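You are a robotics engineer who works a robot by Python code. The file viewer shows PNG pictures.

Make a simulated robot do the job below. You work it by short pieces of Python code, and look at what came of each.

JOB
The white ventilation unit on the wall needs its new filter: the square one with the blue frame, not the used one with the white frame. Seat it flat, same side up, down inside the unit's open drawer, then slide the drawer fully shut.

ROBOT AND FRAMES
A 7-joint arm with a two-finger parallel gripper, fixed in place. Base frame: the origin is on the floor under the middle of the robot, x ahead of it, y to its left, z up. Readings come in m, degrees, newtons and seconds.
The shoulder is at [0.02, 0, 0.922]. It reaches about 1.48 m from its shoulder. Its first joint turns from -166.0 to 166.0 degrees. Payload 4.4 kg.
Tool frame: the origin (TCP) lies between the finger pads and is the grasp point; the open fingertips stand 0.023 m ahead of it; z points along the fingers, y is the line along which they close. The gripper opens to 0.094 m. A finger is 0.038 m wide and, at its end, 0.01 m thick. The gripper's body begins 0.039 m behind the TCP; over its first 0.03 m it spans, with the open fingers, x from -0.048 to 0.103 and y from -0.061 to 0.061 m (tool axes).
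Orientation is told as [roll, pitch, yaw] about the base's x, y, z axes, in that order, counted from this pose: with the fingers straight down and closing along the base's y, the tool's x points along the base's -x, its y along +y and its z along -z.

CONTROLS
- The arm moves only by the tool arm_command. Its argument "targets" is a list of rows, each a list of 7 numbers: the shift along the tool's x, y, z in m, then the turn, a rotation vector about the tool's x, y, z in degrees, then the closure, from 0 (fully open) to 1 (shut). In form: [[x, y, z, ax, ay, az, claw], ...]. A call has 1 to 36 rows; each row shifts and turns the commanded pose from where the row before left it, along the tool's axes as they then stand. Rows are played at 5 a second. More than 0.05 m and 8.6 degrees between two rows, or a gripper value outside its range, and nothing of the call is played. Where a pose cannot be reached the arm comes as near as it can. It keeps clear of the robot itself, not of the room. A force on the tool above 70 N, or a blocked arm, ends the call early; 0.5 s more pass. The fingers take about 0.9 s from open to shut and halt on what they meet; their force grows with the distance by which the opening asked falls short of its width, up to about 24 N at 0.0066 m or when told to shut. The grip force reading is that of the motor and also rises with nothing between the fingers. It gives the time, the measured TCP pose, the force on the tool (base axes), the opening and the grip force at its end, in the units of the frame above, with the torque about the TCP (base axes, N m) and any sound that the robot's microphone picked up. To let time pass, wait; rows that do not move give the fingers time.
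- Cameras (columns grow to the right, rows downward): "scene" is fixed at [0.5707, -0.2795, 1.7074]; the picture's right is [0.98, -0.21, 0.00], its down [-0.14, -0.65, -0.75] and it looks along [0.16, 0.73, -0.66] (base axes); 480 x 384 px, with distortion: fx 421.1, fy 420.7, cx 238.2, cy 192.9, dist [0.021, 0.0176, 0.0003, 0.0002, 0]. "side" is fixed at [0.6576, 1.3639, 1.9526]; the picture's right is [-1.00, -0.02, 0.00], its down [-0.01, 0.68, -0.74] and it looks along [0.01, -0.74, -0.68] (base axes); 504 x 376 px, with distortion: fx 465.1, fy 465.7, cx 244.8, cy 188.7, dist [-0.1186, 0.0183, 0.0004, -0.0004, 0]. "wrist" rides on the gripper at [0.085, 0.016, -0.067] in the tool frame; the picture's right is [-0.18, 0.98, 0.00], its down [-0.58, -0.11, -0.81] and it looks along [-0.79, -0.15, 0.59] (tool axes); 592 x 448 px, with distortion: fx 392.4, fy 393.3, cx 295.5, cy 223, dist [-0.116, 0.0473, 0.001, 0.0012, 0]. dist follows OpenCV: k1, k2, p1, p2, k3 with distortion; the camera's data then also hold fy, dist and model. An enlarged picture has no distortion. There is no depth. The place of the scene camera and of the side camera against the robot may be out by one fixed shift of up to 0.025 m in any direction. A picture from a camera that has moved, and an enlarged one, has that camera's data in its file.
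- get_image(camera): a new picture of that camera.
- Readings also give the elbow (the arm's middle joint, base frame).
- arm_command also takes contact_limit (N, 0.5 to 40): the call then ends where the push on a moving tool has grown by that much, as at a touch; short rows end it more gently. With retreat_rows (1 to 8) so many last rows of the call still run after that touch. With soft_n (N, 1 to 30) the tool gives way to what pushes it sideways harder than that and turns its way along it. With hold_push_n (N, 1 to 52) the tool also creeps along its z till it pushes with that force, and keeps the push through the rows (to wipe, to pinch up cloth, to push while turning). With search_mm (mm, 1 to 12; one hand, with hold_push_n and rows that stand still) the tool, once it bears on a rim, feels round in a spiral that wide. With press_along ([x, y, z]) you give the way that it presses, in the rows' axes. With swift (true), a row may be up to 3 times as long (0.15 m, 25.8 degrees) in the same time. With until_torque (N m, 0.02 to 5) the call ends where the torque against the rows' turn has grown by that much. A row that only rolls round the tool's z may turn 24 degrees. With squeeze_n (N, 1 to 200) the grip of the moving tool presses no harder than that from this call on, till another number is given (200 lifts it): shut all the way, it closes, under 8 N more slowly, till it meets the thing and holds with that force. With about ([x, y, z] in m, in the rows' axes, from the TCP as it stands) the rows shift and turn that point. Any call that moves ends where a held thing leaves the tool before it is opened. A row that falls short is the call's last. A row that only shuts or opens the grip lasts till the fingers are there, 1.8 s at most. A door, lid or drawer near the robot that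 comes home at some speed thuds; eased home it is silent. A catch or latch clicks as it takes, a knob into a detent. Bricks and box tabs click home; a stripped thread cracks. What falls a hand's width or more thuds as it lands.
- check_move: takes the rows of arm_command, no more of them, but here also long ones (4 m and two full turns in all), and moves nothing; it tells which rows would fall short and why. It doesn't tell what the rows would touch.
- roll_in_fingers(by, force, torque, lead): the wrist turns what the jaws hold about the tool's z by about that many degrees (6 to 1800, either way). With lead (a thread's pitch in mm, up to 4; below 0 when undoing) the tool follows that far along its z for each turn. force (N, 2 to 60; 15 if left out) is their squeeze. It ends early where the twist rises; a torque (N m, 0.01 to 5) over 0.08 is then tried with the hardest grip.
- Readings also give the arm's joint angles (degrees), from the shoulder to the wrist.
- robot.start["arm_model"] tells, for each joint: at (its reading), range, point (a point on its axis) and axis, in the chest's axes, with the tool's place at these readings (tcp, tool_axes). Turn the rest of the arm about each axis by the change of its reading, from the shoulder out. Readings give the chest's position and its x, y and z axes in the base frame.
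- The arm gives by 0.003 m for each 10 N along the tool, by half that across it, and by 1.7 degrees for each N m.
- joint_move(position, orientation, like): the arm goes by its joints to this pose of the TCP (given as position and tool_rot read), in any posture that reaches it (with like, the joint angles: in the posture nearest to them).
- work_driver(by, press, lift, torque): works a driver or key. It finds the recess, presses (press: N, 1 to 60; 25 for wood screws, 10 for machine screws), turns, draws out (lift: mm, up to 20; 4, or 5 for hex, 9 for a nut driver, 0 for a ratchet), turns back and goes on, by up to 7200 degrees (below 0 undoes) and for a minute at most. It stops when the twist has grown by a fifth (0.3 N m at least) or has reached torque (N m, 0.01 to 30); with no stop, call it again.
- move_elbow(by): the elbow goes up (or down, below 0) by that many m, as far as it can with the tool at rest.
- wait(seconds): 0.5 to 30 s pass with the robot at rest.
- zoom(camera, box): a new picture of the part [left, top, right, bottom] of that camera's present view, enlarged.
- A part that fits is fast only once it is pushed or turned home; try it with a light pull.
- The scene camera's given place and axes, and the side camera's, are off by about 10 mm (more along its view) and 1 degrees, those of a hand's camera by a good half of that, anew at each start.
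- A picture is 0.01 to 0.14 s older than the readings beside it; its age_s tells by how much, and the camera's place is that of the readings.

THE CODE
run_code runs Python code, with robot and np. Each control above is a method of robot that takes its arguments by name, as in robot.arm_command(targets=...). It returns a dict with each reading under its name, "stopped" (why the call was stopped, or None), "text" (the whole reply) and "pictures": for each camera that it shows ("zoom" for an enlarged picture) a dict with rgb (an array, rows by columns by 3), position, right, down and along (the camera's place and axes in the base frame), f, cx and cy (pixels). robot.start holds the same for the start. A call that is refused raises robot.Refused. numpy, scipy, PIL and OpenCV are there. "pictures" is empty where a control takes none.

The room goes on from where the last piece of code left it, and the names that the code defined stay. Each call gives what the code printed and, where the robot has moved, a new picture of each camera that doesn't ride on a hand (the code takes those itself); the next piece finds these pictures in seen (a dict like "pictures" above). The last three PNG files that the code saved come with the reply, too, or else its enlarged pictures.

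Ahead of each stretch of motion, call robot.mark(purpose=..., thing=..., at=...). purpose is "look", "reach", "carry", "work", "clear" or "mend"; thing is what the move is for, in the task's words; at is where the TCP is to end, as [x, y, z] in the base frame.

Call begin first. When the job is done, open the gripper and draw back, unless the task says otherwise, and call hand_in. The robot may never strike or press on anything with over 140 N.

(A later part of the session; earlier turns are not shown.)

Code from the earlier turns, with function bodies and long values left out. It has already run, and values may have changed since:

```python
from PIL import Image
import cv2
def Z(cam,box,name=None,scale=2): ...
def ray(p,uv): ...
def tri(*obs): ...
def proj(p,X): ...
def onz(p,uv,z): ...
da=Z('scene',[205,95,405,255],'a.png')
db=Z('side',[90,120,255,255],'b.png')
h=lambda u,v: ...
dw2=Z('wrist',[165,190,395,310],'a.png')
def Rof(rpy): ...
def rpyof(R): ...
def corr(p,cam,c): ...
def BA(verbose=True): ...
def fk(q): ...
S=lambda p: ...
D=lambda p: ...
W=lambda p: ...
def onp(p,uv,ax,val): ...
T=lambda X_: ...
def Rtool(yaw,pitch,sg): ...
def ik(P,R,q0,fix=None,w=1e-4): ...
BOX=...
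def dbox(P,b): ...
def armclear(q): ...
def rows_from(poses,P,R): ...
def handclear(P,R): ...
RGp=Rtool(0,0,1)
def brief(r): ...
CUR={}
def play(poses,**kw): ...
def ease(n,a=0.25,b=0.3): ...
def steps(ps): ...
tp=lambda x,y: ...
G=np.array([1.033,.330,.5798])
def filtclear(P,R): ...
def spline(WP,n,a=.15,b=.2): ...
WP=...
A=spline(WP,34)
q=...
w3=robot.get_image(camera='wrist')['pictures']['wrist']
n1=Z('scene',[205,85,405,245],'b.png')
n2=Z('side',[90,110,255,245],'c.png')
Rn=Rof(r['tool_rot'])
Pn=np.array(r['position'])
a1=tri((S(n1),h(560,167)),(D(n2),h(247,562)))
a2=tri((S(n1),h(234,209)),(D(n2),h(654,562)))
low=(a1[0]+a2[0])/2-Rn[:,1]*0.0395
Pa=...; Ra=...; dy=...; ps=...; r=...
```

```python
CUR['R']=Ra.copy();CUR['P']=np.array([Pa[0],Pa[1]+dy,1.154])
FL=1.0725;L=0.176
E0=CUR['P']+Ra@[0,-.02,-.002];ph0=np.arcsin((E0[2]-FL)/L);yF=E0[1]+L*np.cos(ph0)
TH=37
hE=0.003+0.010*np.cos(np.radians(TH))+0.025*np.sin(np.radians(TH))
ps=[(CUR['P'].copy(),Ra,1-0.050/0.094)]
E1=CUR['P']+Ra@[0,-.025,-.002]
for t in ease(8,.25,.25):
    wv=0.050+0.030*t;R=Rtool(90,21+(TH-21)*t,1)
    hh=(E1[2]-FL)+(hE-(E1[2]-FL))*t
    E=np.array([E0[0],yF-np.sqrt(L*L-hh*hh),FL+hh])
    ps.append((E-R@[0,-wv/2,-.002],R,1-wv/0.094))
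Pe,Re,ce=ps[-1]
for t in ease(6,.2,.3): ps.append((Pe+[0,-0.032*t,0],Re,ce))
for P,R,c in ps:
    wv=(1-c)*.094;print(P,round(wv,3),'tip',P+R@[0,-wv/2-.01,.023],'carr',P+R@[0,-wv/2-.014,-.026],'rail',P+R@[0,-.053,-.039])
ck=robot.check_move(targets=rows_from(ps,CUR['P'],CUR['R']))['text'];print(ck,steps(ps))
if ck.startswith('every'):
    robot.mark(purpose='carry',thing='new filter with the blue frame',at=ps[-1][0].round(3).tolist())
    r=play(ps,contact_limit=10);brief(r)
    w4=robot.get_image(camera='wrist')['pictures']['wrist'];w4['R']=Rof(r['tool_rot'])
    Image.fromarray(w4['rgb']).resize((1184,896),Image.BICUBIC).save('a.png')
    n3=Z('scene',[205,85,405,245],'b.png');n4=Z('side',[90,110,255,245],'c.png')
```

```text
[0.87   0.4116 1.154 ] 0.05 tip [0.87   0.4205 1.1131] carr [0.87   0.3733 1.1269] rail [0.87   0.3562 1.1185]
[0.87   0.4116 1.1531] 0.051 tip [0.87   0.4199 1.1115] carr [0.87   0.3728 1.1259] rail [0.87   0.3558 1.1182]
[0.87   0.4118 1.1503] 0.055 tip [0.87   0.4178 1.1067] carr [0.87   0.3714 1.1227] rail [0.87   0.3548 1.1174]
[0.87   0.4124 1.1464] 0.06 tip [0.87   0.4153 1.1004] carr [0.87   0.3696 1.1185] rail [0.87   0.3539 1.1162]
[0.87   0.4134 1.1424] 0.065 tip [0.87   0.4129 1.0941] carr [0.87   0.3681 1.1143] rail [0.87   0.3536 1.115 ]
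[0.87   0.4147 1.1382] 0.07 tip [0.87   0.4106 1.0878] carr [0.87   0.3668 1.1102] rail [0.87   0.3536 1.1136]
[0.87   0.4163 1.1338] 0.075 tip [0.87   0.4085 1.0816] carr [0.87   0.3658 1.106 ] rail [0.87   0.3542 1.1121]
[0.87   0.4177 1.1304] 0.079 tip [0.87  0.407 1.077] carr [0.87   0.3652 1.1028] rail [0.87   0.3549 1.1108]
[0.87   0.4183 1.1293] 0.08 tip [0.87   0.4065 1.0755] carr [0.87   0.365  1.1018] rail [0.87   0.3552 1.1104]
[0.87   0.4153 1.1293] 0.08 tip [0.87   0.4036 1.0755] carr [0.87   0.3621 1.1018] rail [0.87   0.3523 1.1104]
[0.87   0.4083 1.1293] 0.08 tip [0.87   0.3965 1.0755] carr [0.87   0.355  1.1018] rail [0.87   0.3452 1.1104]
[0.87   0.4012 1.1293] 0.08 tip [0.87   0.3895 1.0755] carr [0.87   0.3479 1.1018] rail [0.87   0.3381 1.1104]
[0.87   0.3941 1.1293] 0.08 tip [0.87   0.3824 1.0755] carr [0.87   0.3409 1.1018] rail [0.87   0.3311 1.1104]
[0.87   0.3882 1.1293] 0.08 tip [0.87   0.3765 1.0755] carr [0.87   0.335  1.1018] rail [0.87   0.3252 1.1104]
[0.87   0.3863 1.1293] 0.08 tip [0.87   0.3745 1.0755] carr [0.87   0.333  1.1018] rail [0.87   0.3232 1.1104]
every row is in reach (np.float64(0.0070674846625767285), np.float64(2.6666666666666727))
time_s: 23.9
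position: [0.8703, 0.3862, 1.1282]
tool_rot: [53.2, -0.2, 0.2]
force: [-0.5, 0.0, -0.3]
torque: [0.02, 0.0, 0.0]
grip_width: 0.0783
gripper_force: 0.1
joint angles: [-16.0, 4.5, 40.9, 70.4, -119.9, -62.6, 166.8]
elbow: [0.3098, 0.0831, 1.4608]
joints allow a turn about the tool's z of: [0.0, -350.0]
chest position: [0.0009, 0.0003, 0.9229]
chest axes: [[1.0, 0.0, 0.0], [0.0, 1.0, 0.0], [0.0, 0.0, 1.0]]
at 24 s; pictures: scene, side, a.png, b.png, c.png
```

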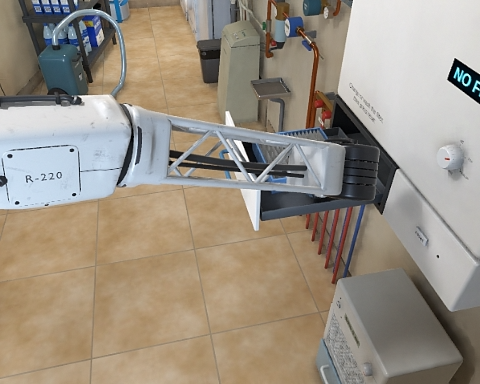

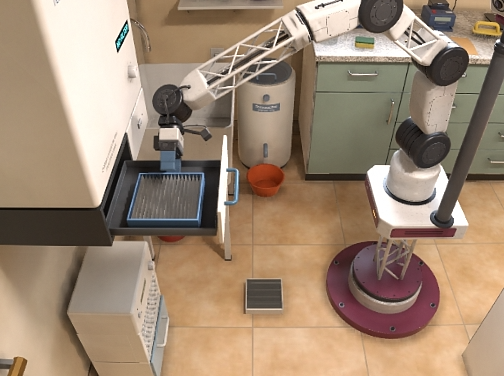

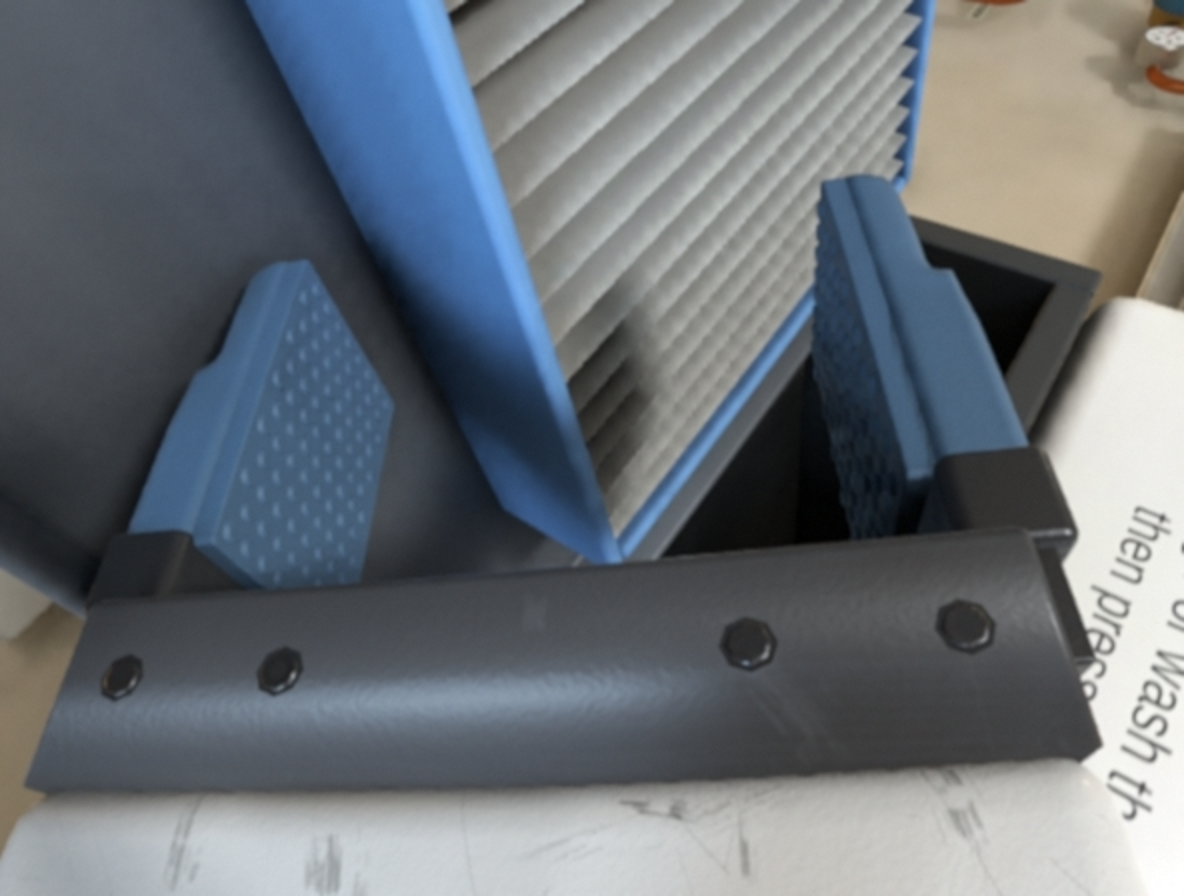

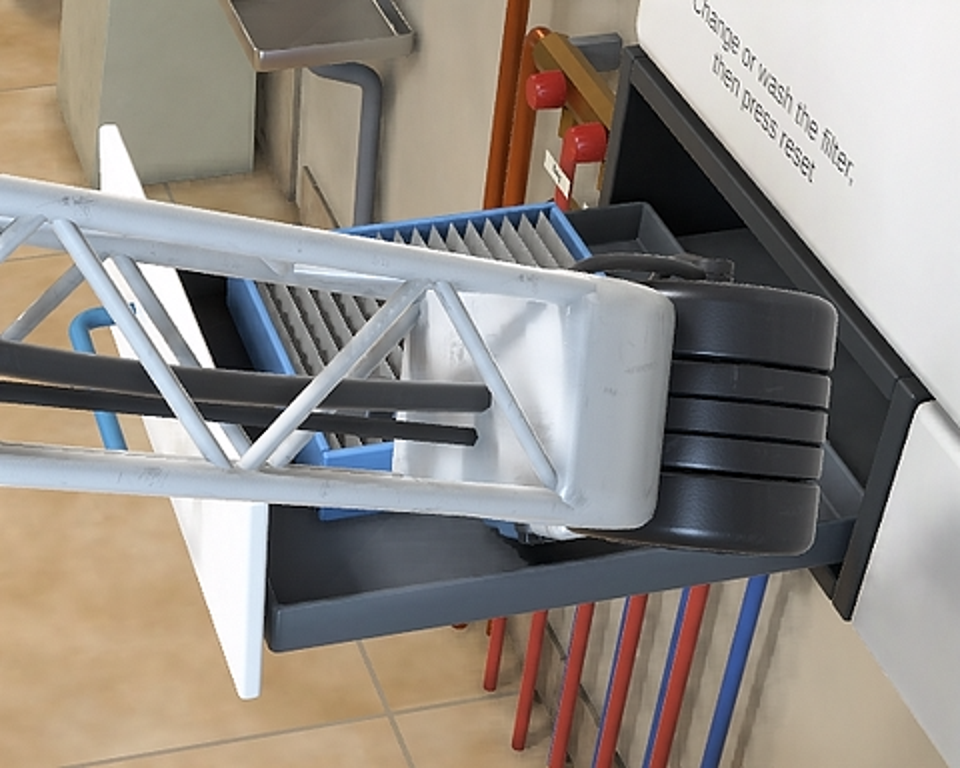

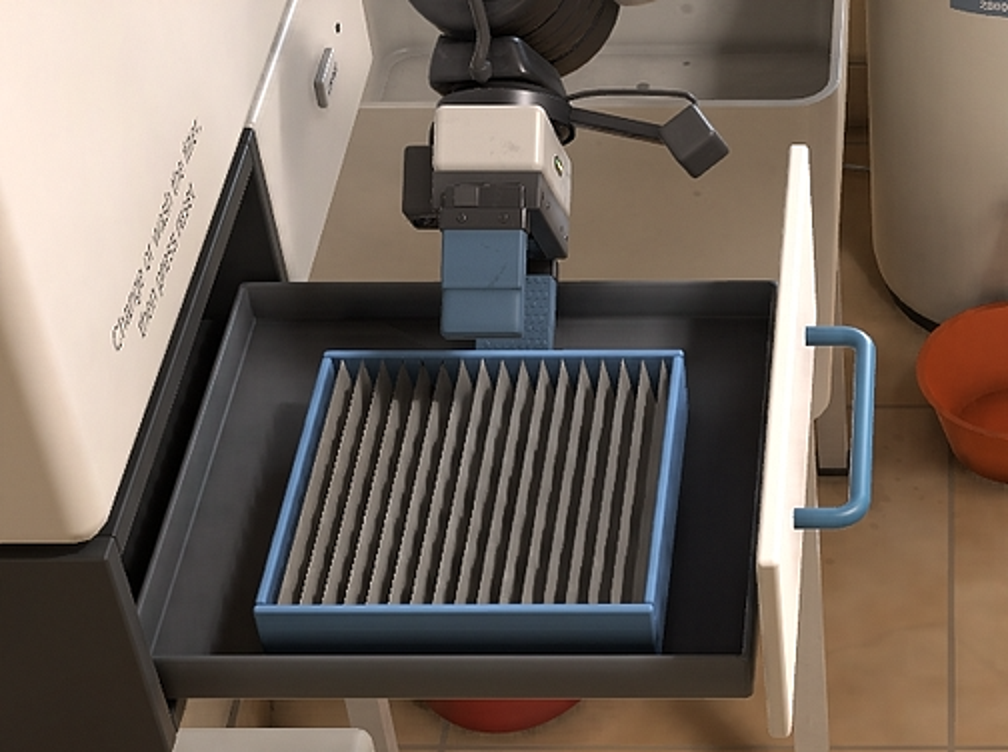

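```python
print('far +x',tri((S(n3),h(553,204)),(D(n4),h(256,607))))
print('near -x',tri((S(n3),h(324,455)),(D(n4),h(682,353))))
print('near +x',tri((W(w4),h(620,562)),(D(n4),h(326,353))))
print('top corners on z=1.111',[onz(D(n4),h(*uv),1.111) for uv in((256,607),(655,607),(682,353),(326,353))])
print('handle',onz(D(db),h(866,310),1.114),onz(D(db),h(860,440),1.114),onz(D(db),h(875,310),1.114),onz(S(da),h(102,350),1.114),onz(W(dw2),h(520,481),1.114))
print('panel inner',onz(D(db),h(790,90),1.17),onz(D(db),h(759,505),1.17),'outer',onz(D(db),h(808,90),1.17),onz(D(db),h(778,505),1.17))
print('bay corner',tri((S(n3),h(627,48)),(D(n4),h(113,537)),(W(w4),h(1102,272))),tri((S(n3),h(913,403)),(D(n4),h(251,128))))
Pc=CUR['P'].copy()
HY=0.455;HZ=1.114
WP=[[*Pc,90,37],[.868,.368,1.175,89,33],[.83,.365,1.245,76,17],[.735,.395,1.262,50,2],[.645,.435,1.215,22,0],[.625,.452,1.14,4,0],[.640,HY,HZ,0,0]]
A=spline(WP,22,.2,.2)
ps=[(a[:3],Rtool(a[3],a[4],1),float(np.interp(i,[0,7,16],[ce,ce,1]))) for i,a in enumerate(A)]
BOX['filter']=([.779,.391,1.07],[.958,.569,1.112])
q=np.array(r['joint angles'])
for (P,R,c),a in zip(ps,A):
    q,e=ik(P,R,q);print(a.round(3),q.round(0),[(float(x),y) for x,y in(armclear(q),handclear(P,R))])
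print(steps(ps),robot.check_move(targets=rows_from(ps+[(np.array([.94,HY,HZ]),RGp,1)],CUR['P'],CUR['R']))['text'])
```

```text
far +x (array([0.9572, 0.574 , 1.1102]), [0.0009, 0.0009])
near -x (array([0.7805, 0.3982, 1.1102]), [0.0001, 0.0001])
near +x (array([0.9582, 0.4002, 1.1122]), [0.0003, 0.0003])
top corners on z=1.111 [array([0.9579, 0.5743, 1.111 ]), array([0.7787, 0.5737, 1.111 ]), array([0.7805, 0.3991, 1.111 ]), array([0.9584, 0.3992, 1.111 ])]
handle [0.6882 0.4124 1.114 ] [0.6886 0.5048 1.114 ] [0.6838 0.4124 1.114 ] [0.6896 0.457  1.114 ] [0.6878 0.4533 1.114 ]
panel inner [0.7284 0.3063 1.17  ] [0.7272 0.6031 1.17  ] outer [0.7192 0.3063 1.17  ] [0.7192 0.6031 1.17  ]
bay corner (array([0.999 , 0.6024, 1.1807]), [0.0007, 0.0018, 0.002]) (array([1.0028, 0.3006, 1.1767]), [0.0012, 0.0012])
[ 0.87   0.385  1.133 89.993 36.807] [ -16.    4.   41.   71. -120.  -63.  167.] [(0.102, 'tray'), (0.0, 'tray')]
[ 0.87   0.379  1.143 89.899 36.14 ] [ -16.    4.   41.   71. -120.  -63.  167.] [(0.112, 'tray'), (0.0, 'tray')]
[ 0.869  0.372  1.159 89.543 34.76 ] [ -15.    3.   40.   71. -119.  -64.  167.] [(0.115, 'knob'), (0.0, 'tray')]
[ 0.867  0.368  1.18  88.738 32.313] [ -14.    2.   40.   71. -116.  -65.  167.] [(0.115, 'knob'), (0.019, 'tray')]
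[ 0.859  0.366  1.207 85.801 27.64 ] [ -14.    0.   40.   72. -111.  -64.  167.] [(0.129, 'knob'), (0.043, 'filter')]
[ 0.846  0.365  1.231 81.135 22.047] [ -14.   -2.   40.   75. -103.  -61.  165.] [(0.143, 'panel'), (0.059, 'filter')]
[ 0.83   0.365  1.245 76.076 17.066] [-15.  -5.  41.  78. -96. -58. 162.] [(0.132, 'panel'), (0.069, 'panel')]
[ 0.812  0.368  1.251 70.82  12.732] [-16.  -8.  42.  82. -87. -53. 158.] [(0.117, 'panel'), (0.051, 'panel')]
[ 0.79   0.374  1.256 64.837  8.407] [-17. -12.  42.  86. -77. -49. 152.] [(0.103, 'panel'), (0.034, 'panel')]
[ 0.766  0.383  1.26  58.469  4.739] [-20. -15.  44.  89. -65. -43. 144.] [(0.097, 'panel'), (0.03, 'panel')]
[ 0.742  0.392  1.262 52.061  2.38 ] [-22. -19.  46.  91. -53. -38. 135.] [(0.102, 'panel'), (0.028, 'panel')]
[ 0.72   0.401  1.26  45.788  1.486] [-25. -22.  49.  92. -40. -33. 124.] [(0.116, 'panel'), (0.026, 'panel')]
[ 0.696  0.41   1.253 39.359  0.834] [-29. -25.  51.  93. -21. -30. 109.] [(0.133, 'panel'), (0.018, 'panel')]
[ 0.673  0.42   1.241 32.877  0.35 ] [-33. -27.  52.  95.  -0. -30.  90.] [(0.151, 'handle'), (0.016, 'panel')]
[ 0.654  0.429  1.226 26.483  0.064] [-36. -27.  52.  96.  19. -33.  74.] [(0.156, 'handle'), (0.034, 'panel')]
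[ 0.642  0.437  1.21  20.283  0.   ] [-39. -26.  51.  98.  32. -38.  63.] [(0.159, 'handle'), (0.027, 'handle')]
[ 0.633  0.443  1.188 13.965  0.   ] [-42. -24.  51.  98.  43. -44.  56.] [(0.159, 'handle'), (0.015, 'handle')]
[0.627 0.449 1.161 7.98  0.   ] [-45. -22.  52.  98.  50. -51.  53.] [(0.159, 'handle'), (0.024, 'handle')]
[0.625 0.452 1.14  3.947 0.   ] [-46. -20.  52.  98.  54. -55.  51.] [(0.158, 'handle'), (0.039, 'handle')]
[0.631 0.454 1.125 1.613 0.   ] [-46. -18.  52.  98.  56. -57.  51.] [(0.151, 'handle'), (0.048, 'handle')]
[0.638 0.455 1.117 0.386 0.   ] [-46. -17.  52.  97.  57. -58.  51.] [(0.144, 'handle'), (0.054, 'handle')]
[0.64  0.455 1.114 0.    0.   ] [-46. -17.  52.  97.  57. -59.  51.] [(0.142, 'handle'), (0.053, 'handle')]
(np.float64(0.028368944562221866), np.float64(7.382007925446702)) every row is in reach
at 24 s; pictures: scene, side
```

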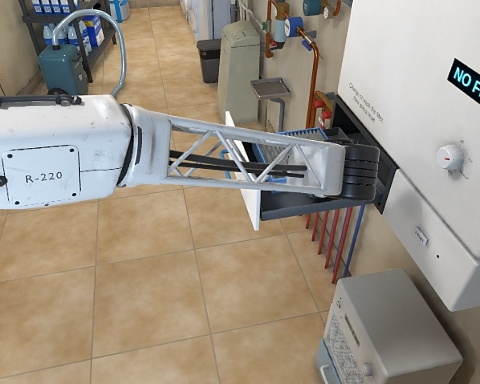

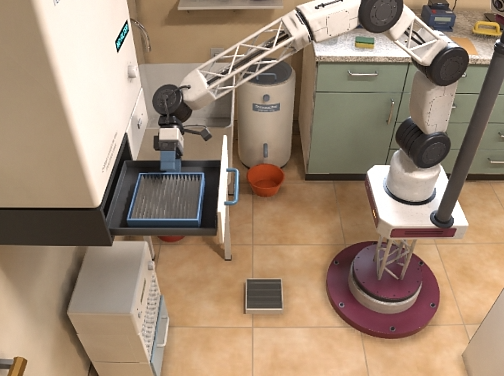

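```python
WP=[[*Pc,90,37],[.868,.368,1.175,89,33],[.83,.365,1.255,77,17],[.735,.395,1.28,52,-4],[.64,.435,1.228,23,-8],[.622,.452,1.142,4,-2],[.645,HY,HZ,0,0]]
A=spline(WP,24,.2,.2)
ps=[(a[:3],Rtool(a[3],a[4],1),float(np.interp(i,[0,5,14],[ce,ce,1]))) for i,a in enumerate(A)]
q=np.array(r['joint angles']);cl=[];Q=[]
for (P,R,c),a in zip(ps,A):
    q,e=ik(P,R,q);Q.append(q);cl.append((armclear(q)[0],handclear(P,R)[0]))
print(np.array(cl).T,np.abs(np.diff(Q,axis=0)).max(0),steps(ps))
ck=robot.check_move(targets=rows_from(ps+[(np.array([.94,HY,HZ]),RGp,1)],CUR['P'],CUR['R']))['text'];print(ck)
if ck.startswith('every') and np.array(cl)[:,0].min()>0.09 and np.array(cl)[4:,1].min()>0.015:
    robot.mark(purpose='reach',thing='drawer handle',at=[.660,HY,HZ])
    r=play(ps);brief(r)
    w5=robot.get_image(camera='wrist')['pictures']['wrist'];w5['R']=Rof(r['tool_rot'])
    Image.fromarray(w5['rgb']).resize((1184,896),Image.BICUBIC).save('a.png')
    n5=Z('scene',[175,85,405,269],'b.png');n6=Z('side',[90,110,290,260],'c.png')
```

```text
[[0.102 0.111 0.116 0.114 0.122 0.143 0.146 0.136 0.122 0.11  0.105 0.11
  0.121 0.136 0.153 0.157 0.16  0.161 0.161 0.161 0.158 0.147 0.14  0.137]
 [0.    0.    0.    0.015 0.039 0.058 0.074 0.068 0.053 0.044 0.043 0.043
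  0.043 0.038 0.029 0.033 0.043 0.025 0.018 0.03  0.042 0.049 0.052 0.05 ]] [ 3.7027  3.7746  2.4914  3.4476 16.6228  3.919  14.503 ] (np.float64(0.029014498280282495), np.float64(7.761340448910373))
every row is in reach
time_s: 29.0
position: [0.6445, 0.4552, 1.1117]
tool_rot: [90.0, -0.3, -90.0]
force: [0.0, -0.4, -0.2]
torque: [0.0, -0.02, -0.03]
grip_width: 0.0
gripper_force: 17.0
joint angles: [-45.5, -26.3, 67.4, 85.8, 59.4, -55.9, 46.2]
elbow: [0.098, 0.0792, 1.4491]
joints allow a turn about the tool's z of: [130.0, -230.0]
chest position: [0.0009, 0.0003, 0.9229]
chest axes: [[1.0, 0.0, 0.0], [0.0, 1.0, 0.0], [0.0, 0.0, 1.0]]
at 29 s; pictures: scene, side, a.png, b.png, c.png
```

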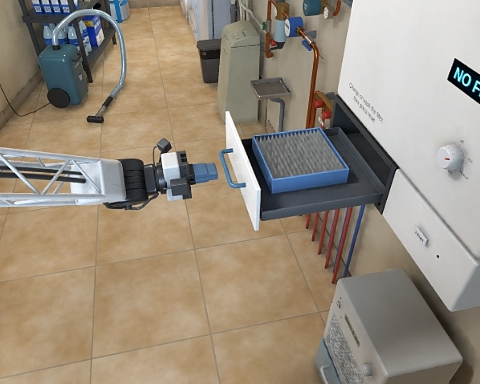

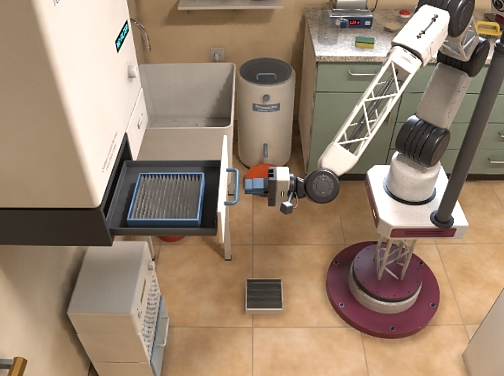

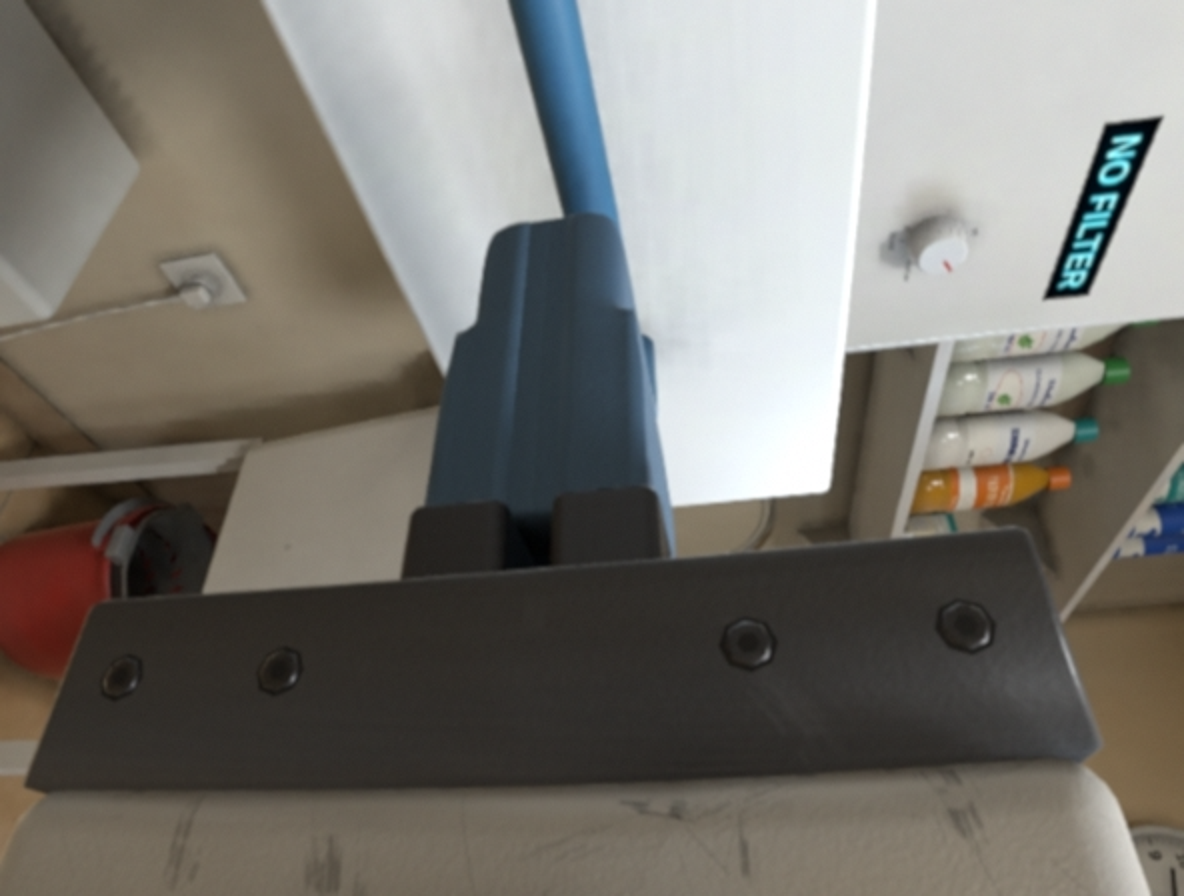

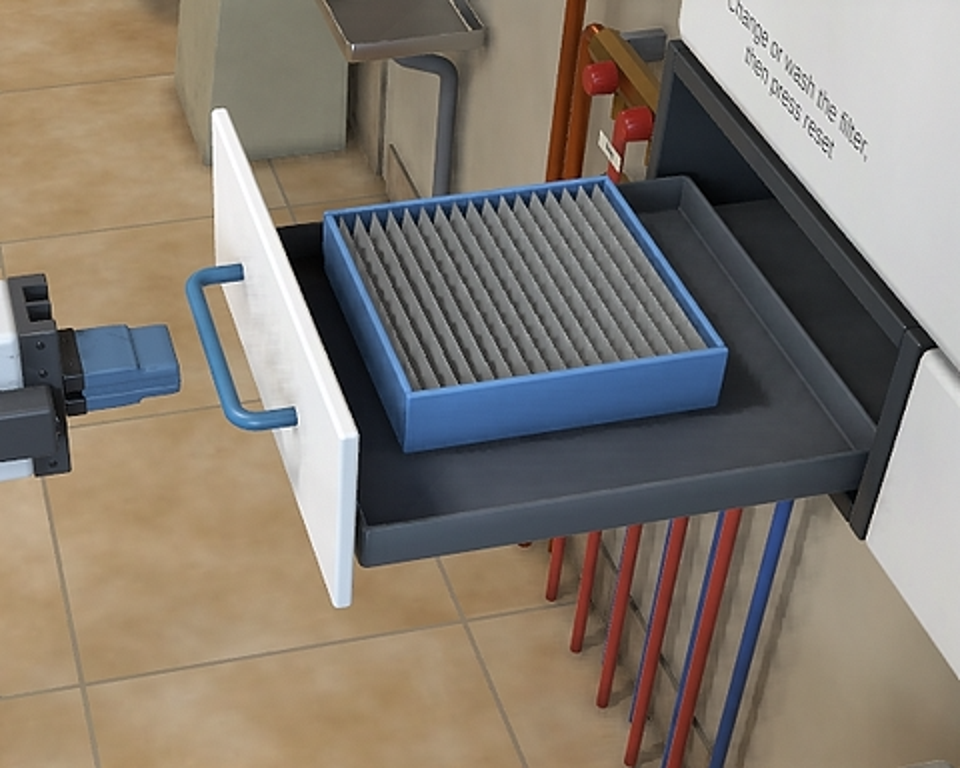

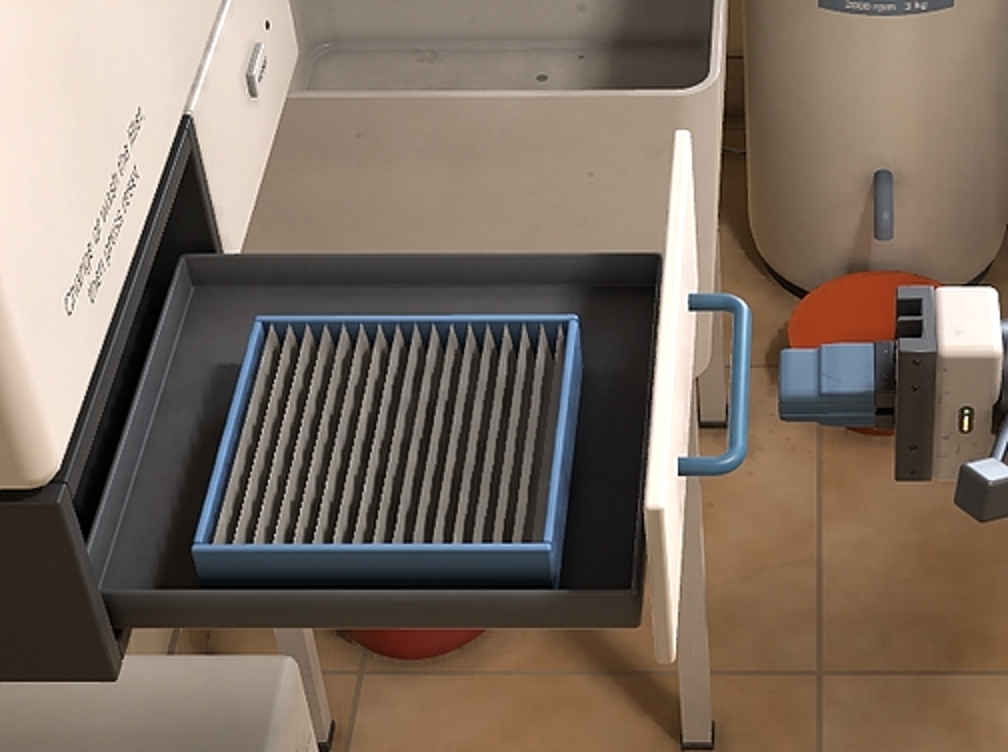

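```python
hz=np.mean([onp(W(w5),h(545,0),0,.688)[2],onp(W(w5),h(590,205),0,.688)[2]]);print('handle z',hz)
dz=float(np.clip(hz-r['position'][2],-.003,.003))*0.7
robot.mark(purpose='work',thing='drawer',at=[.934,HY,HZ])
xs=[.651,.658,.666,.678,.696,.718,.742,.766,.790,.814,.838,.860,.879,.894,.905,.912,.916]
ps=[(np.array([x,HY,HZ+dz]),RGp,1) for x in xs]
r=play(ps);brief(r)
if r['stopped'] is None and abs(r['force'][0])<20:
    ps=[(np.array([x,HY,HZ+dz]),RGp,1) for x in np.arange(.919,.9505,.003)]
    r=play(ps,contact_limit=12);brief(r)
w6=robot.get_image(camera='wrist')['pictures']['wrist'];w6['R']=Rof(r['tool_rot'])
Image.fromarray(w6['rgb']).resize((1184,896),Image.BICUBIC).save('a.png')
n7=Z('scene',[290,80,460,216],'b.png');n8=Z('side',[60,120,230,247],'c.png')
```

```text
handle z 1.1170402295122863
time_s: 32.6
position: [0.9148, 0.4544, 1.1146]
tool_rot: [90.0, -0.2, -90.0]
force: [0.2, -0.1, 0.7]
torque: [0.01, 0.0, -0.01]
grip_width: 0.0
gripper_force: 17.7
joint angles: [-32.4, -3.8, 62.0, 63.0, 50.8, -43.7, 48.2]
elbow: [0.265, 0.1561, 1.3955]
joints allow a turn about the tool's z of: [140.0, -230.0]
chest position: [0.0009, 0.0003, 0.9229]
chest axes: [[1.0, 0.0, 0.0], [0.0, 1.0, 0.0], [0.0, 0.0, 1.0]]
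time_s: 34.6
position: [0.9307, 0.4546, 1.1145]
tool_rot: [90.0, -0.2, -90.0]
force: [-1.2, 0.4, -0.5]
torque: [0.02, 0.0, -0.01]
grip_width: 0.0
gripper_force: 17.3
joint angles: [-31.8, -2.3, 61.4, 61.7, 50.4, -43.0, 48.3]
elbow: [0.2753, 0.16, 1.3938]
joints allow a turn about the tool's z of: [140.0, -230.0]
chest position: [0.0009, 0.0003, 0.9229]
chest axes: [[1.0, 0.0, 0.0], [0.0, 1.0, 0.0], [0.0, 0.0, 1.0]]
heard: thud
stopped in row 8: the force on the tool changed by as much as was asked; the commanded pose now lies on the row's line, as far along as the tool got
at 35 s; pictures: scene, side, a.png, b.png, c.png
```

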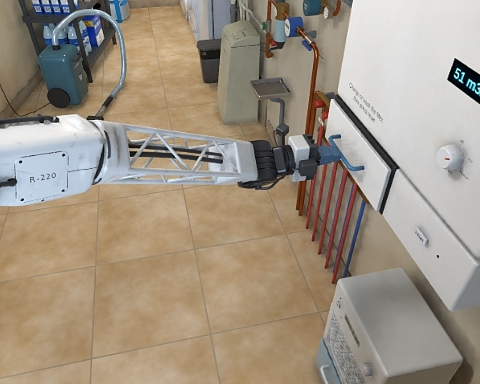

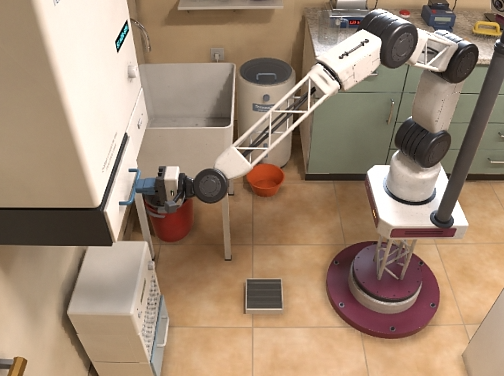

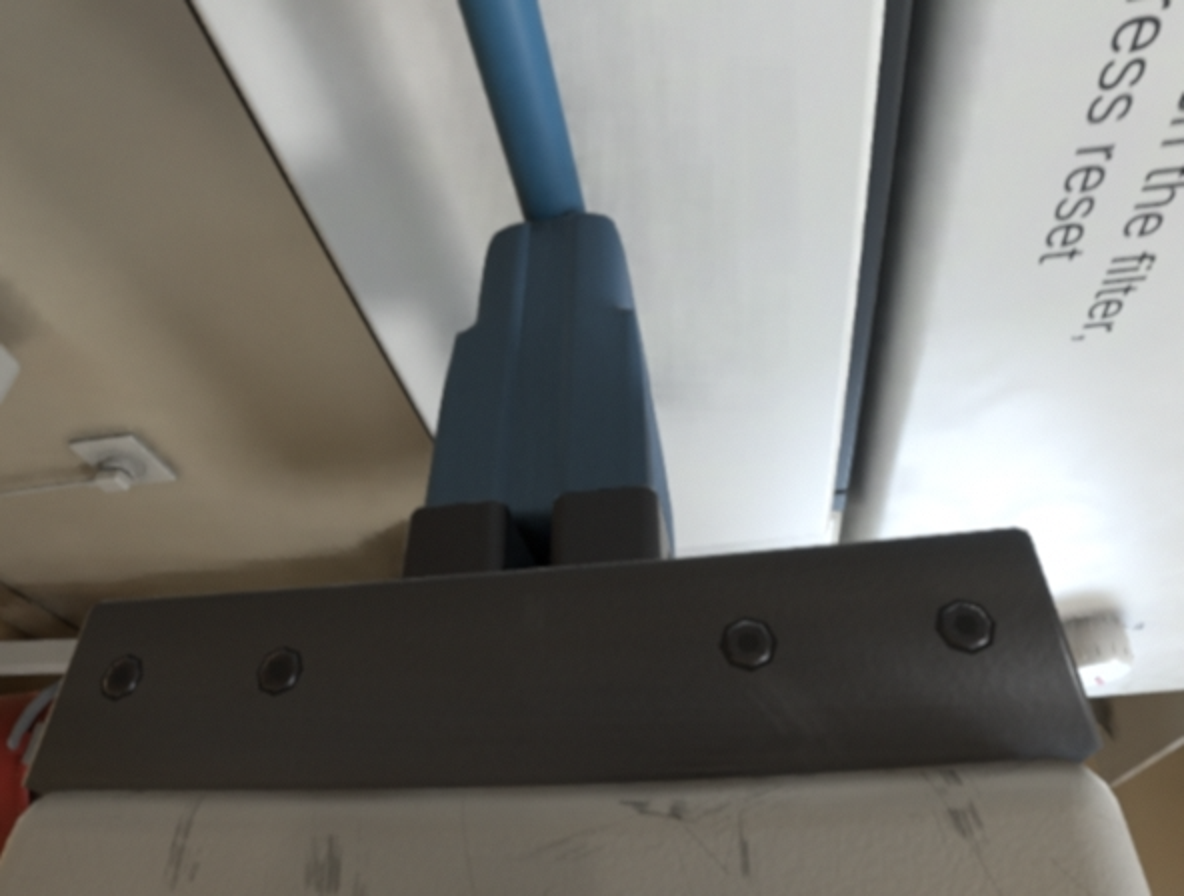

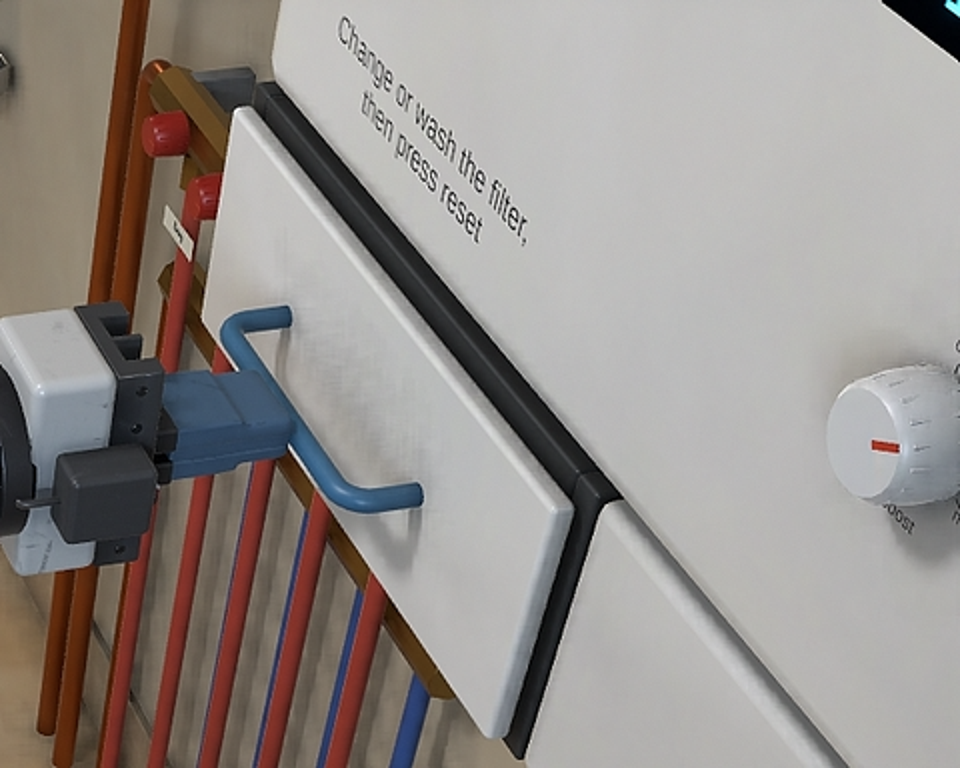

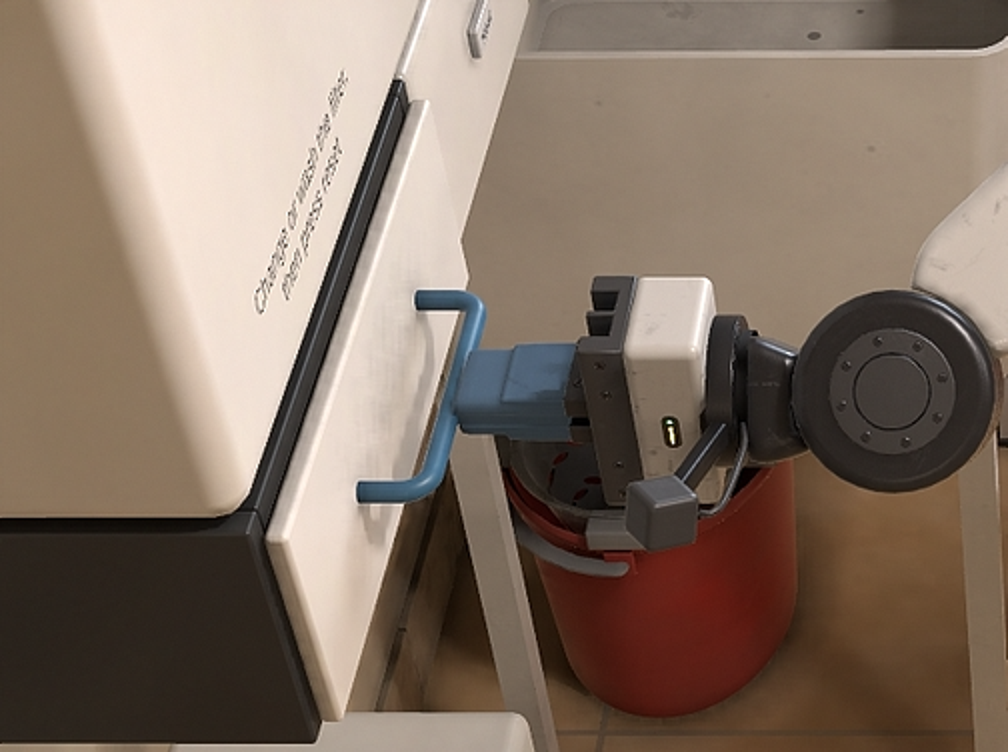

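```python
CUR['R']=RGp.copy();Pc=CUR['P'].copy()
Pe=Pc+[-.17,0,0]
robot.mark(purpose='clear',thing='drawer',at=Pe.round(3).tolist())
ps=[(Pc+(Pe-Pc)*t,RGp,float(np.interp(i,[0,1,6],[1,1,0]))) for i,t in enumerate(ease(8,.25,.35))]
r=play(ps);brief(r)
e1=Z('side',[85,190,145,250],'a.png');e2=Z('side',[60,120,230,247],'b.png')
w7=robot.get_image(camera='wrist')['pictures']['wrist']
Image.fromarray(w7['rgb']).resize((1184,896),Image.BICUBIC).save('c.png')
g=lambda p:cv2.cvtColor(p['rgb'],cv2.COLOR_RGB2GRAY)[230:365,120:200].astype(np.float32)
print('front shift px',cv2.phaseCorrelate(g(n8),g(e2)))
```

```text
time_s: 36.5
position: [0.7618, 0.4553, 1.1136]
tool_rot: [90.2, -0.2, -90.1]
force: [0.0, 0.8, 0.2]
torque: [0.01, -0.02, -0.01]
grip_width: 0.0943
gripper_force: 0.0
joint angles: [-39.0, -16.6, 65.0, 76.9, 54.6, -50.8, 48.1]
elbow: [0.1676, 0.1193, 1.4315]
joints allow a turn about the tool's z of: [130.0, -230.0]
chest position: [0.0009, 0.0003, 0.9229]
chest axes: [[1.0, 0.0, 0.0], [0.0, 1.0, 0.0], [0.0, 0.0, 1.0]]
front shift px ((0.016707616578159445, 0.4966946673660857), 0.9921332672790245)
at 37 s; pictures: scene, side, a.png, b.png, c.png
```

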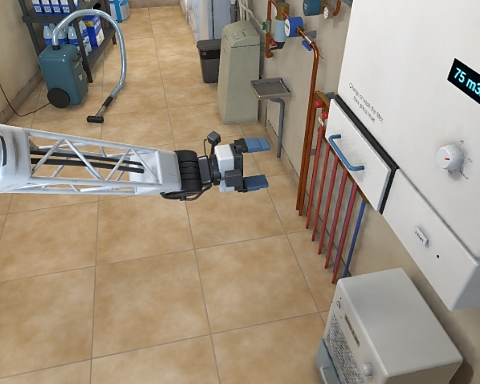

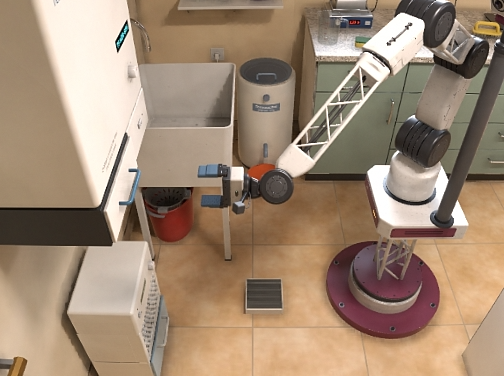

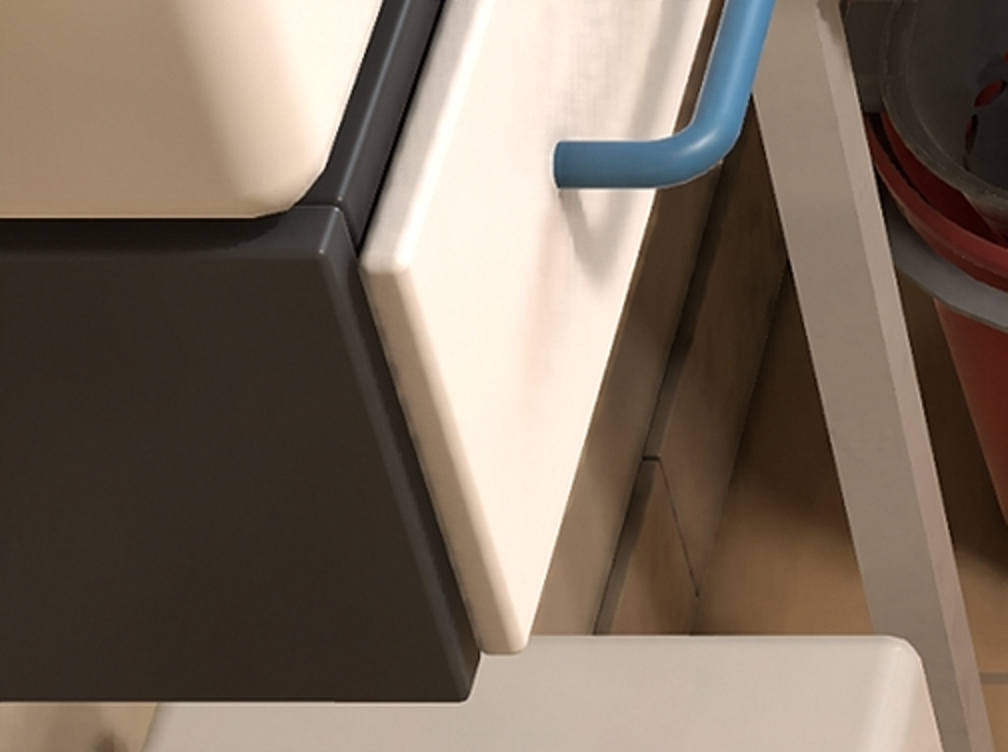

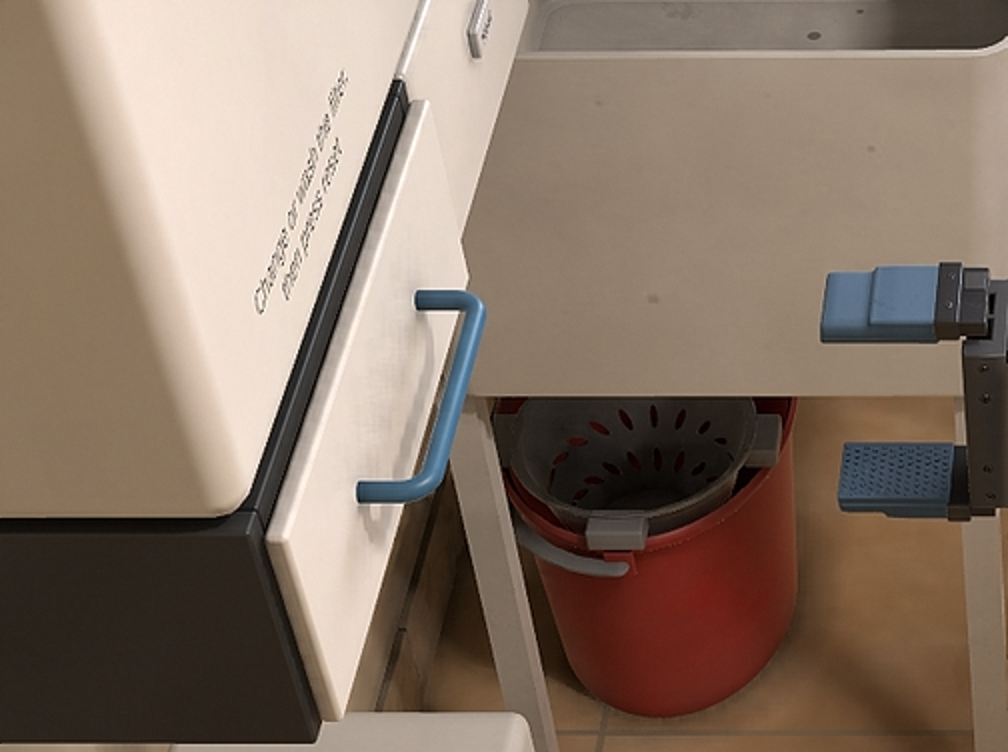

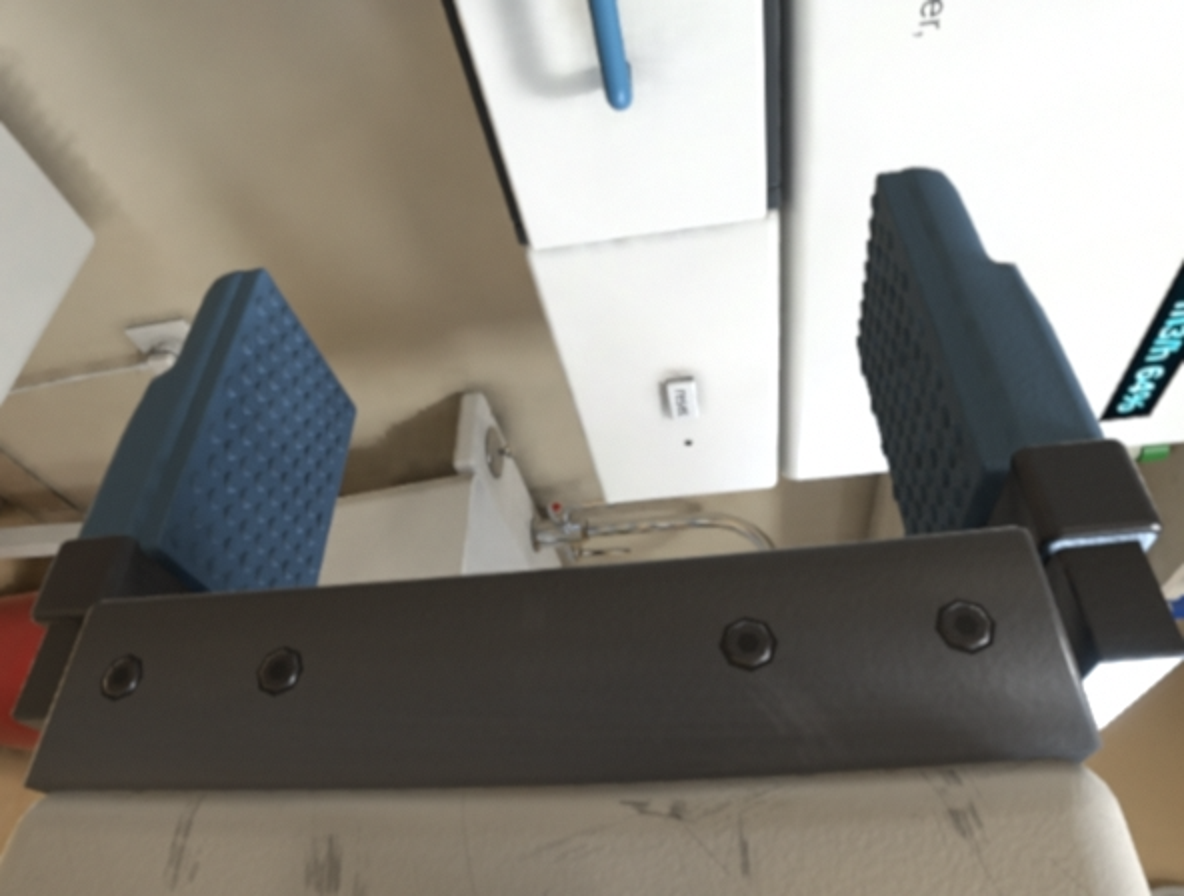

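Request:
hand_in()

```text
Handed in.
```

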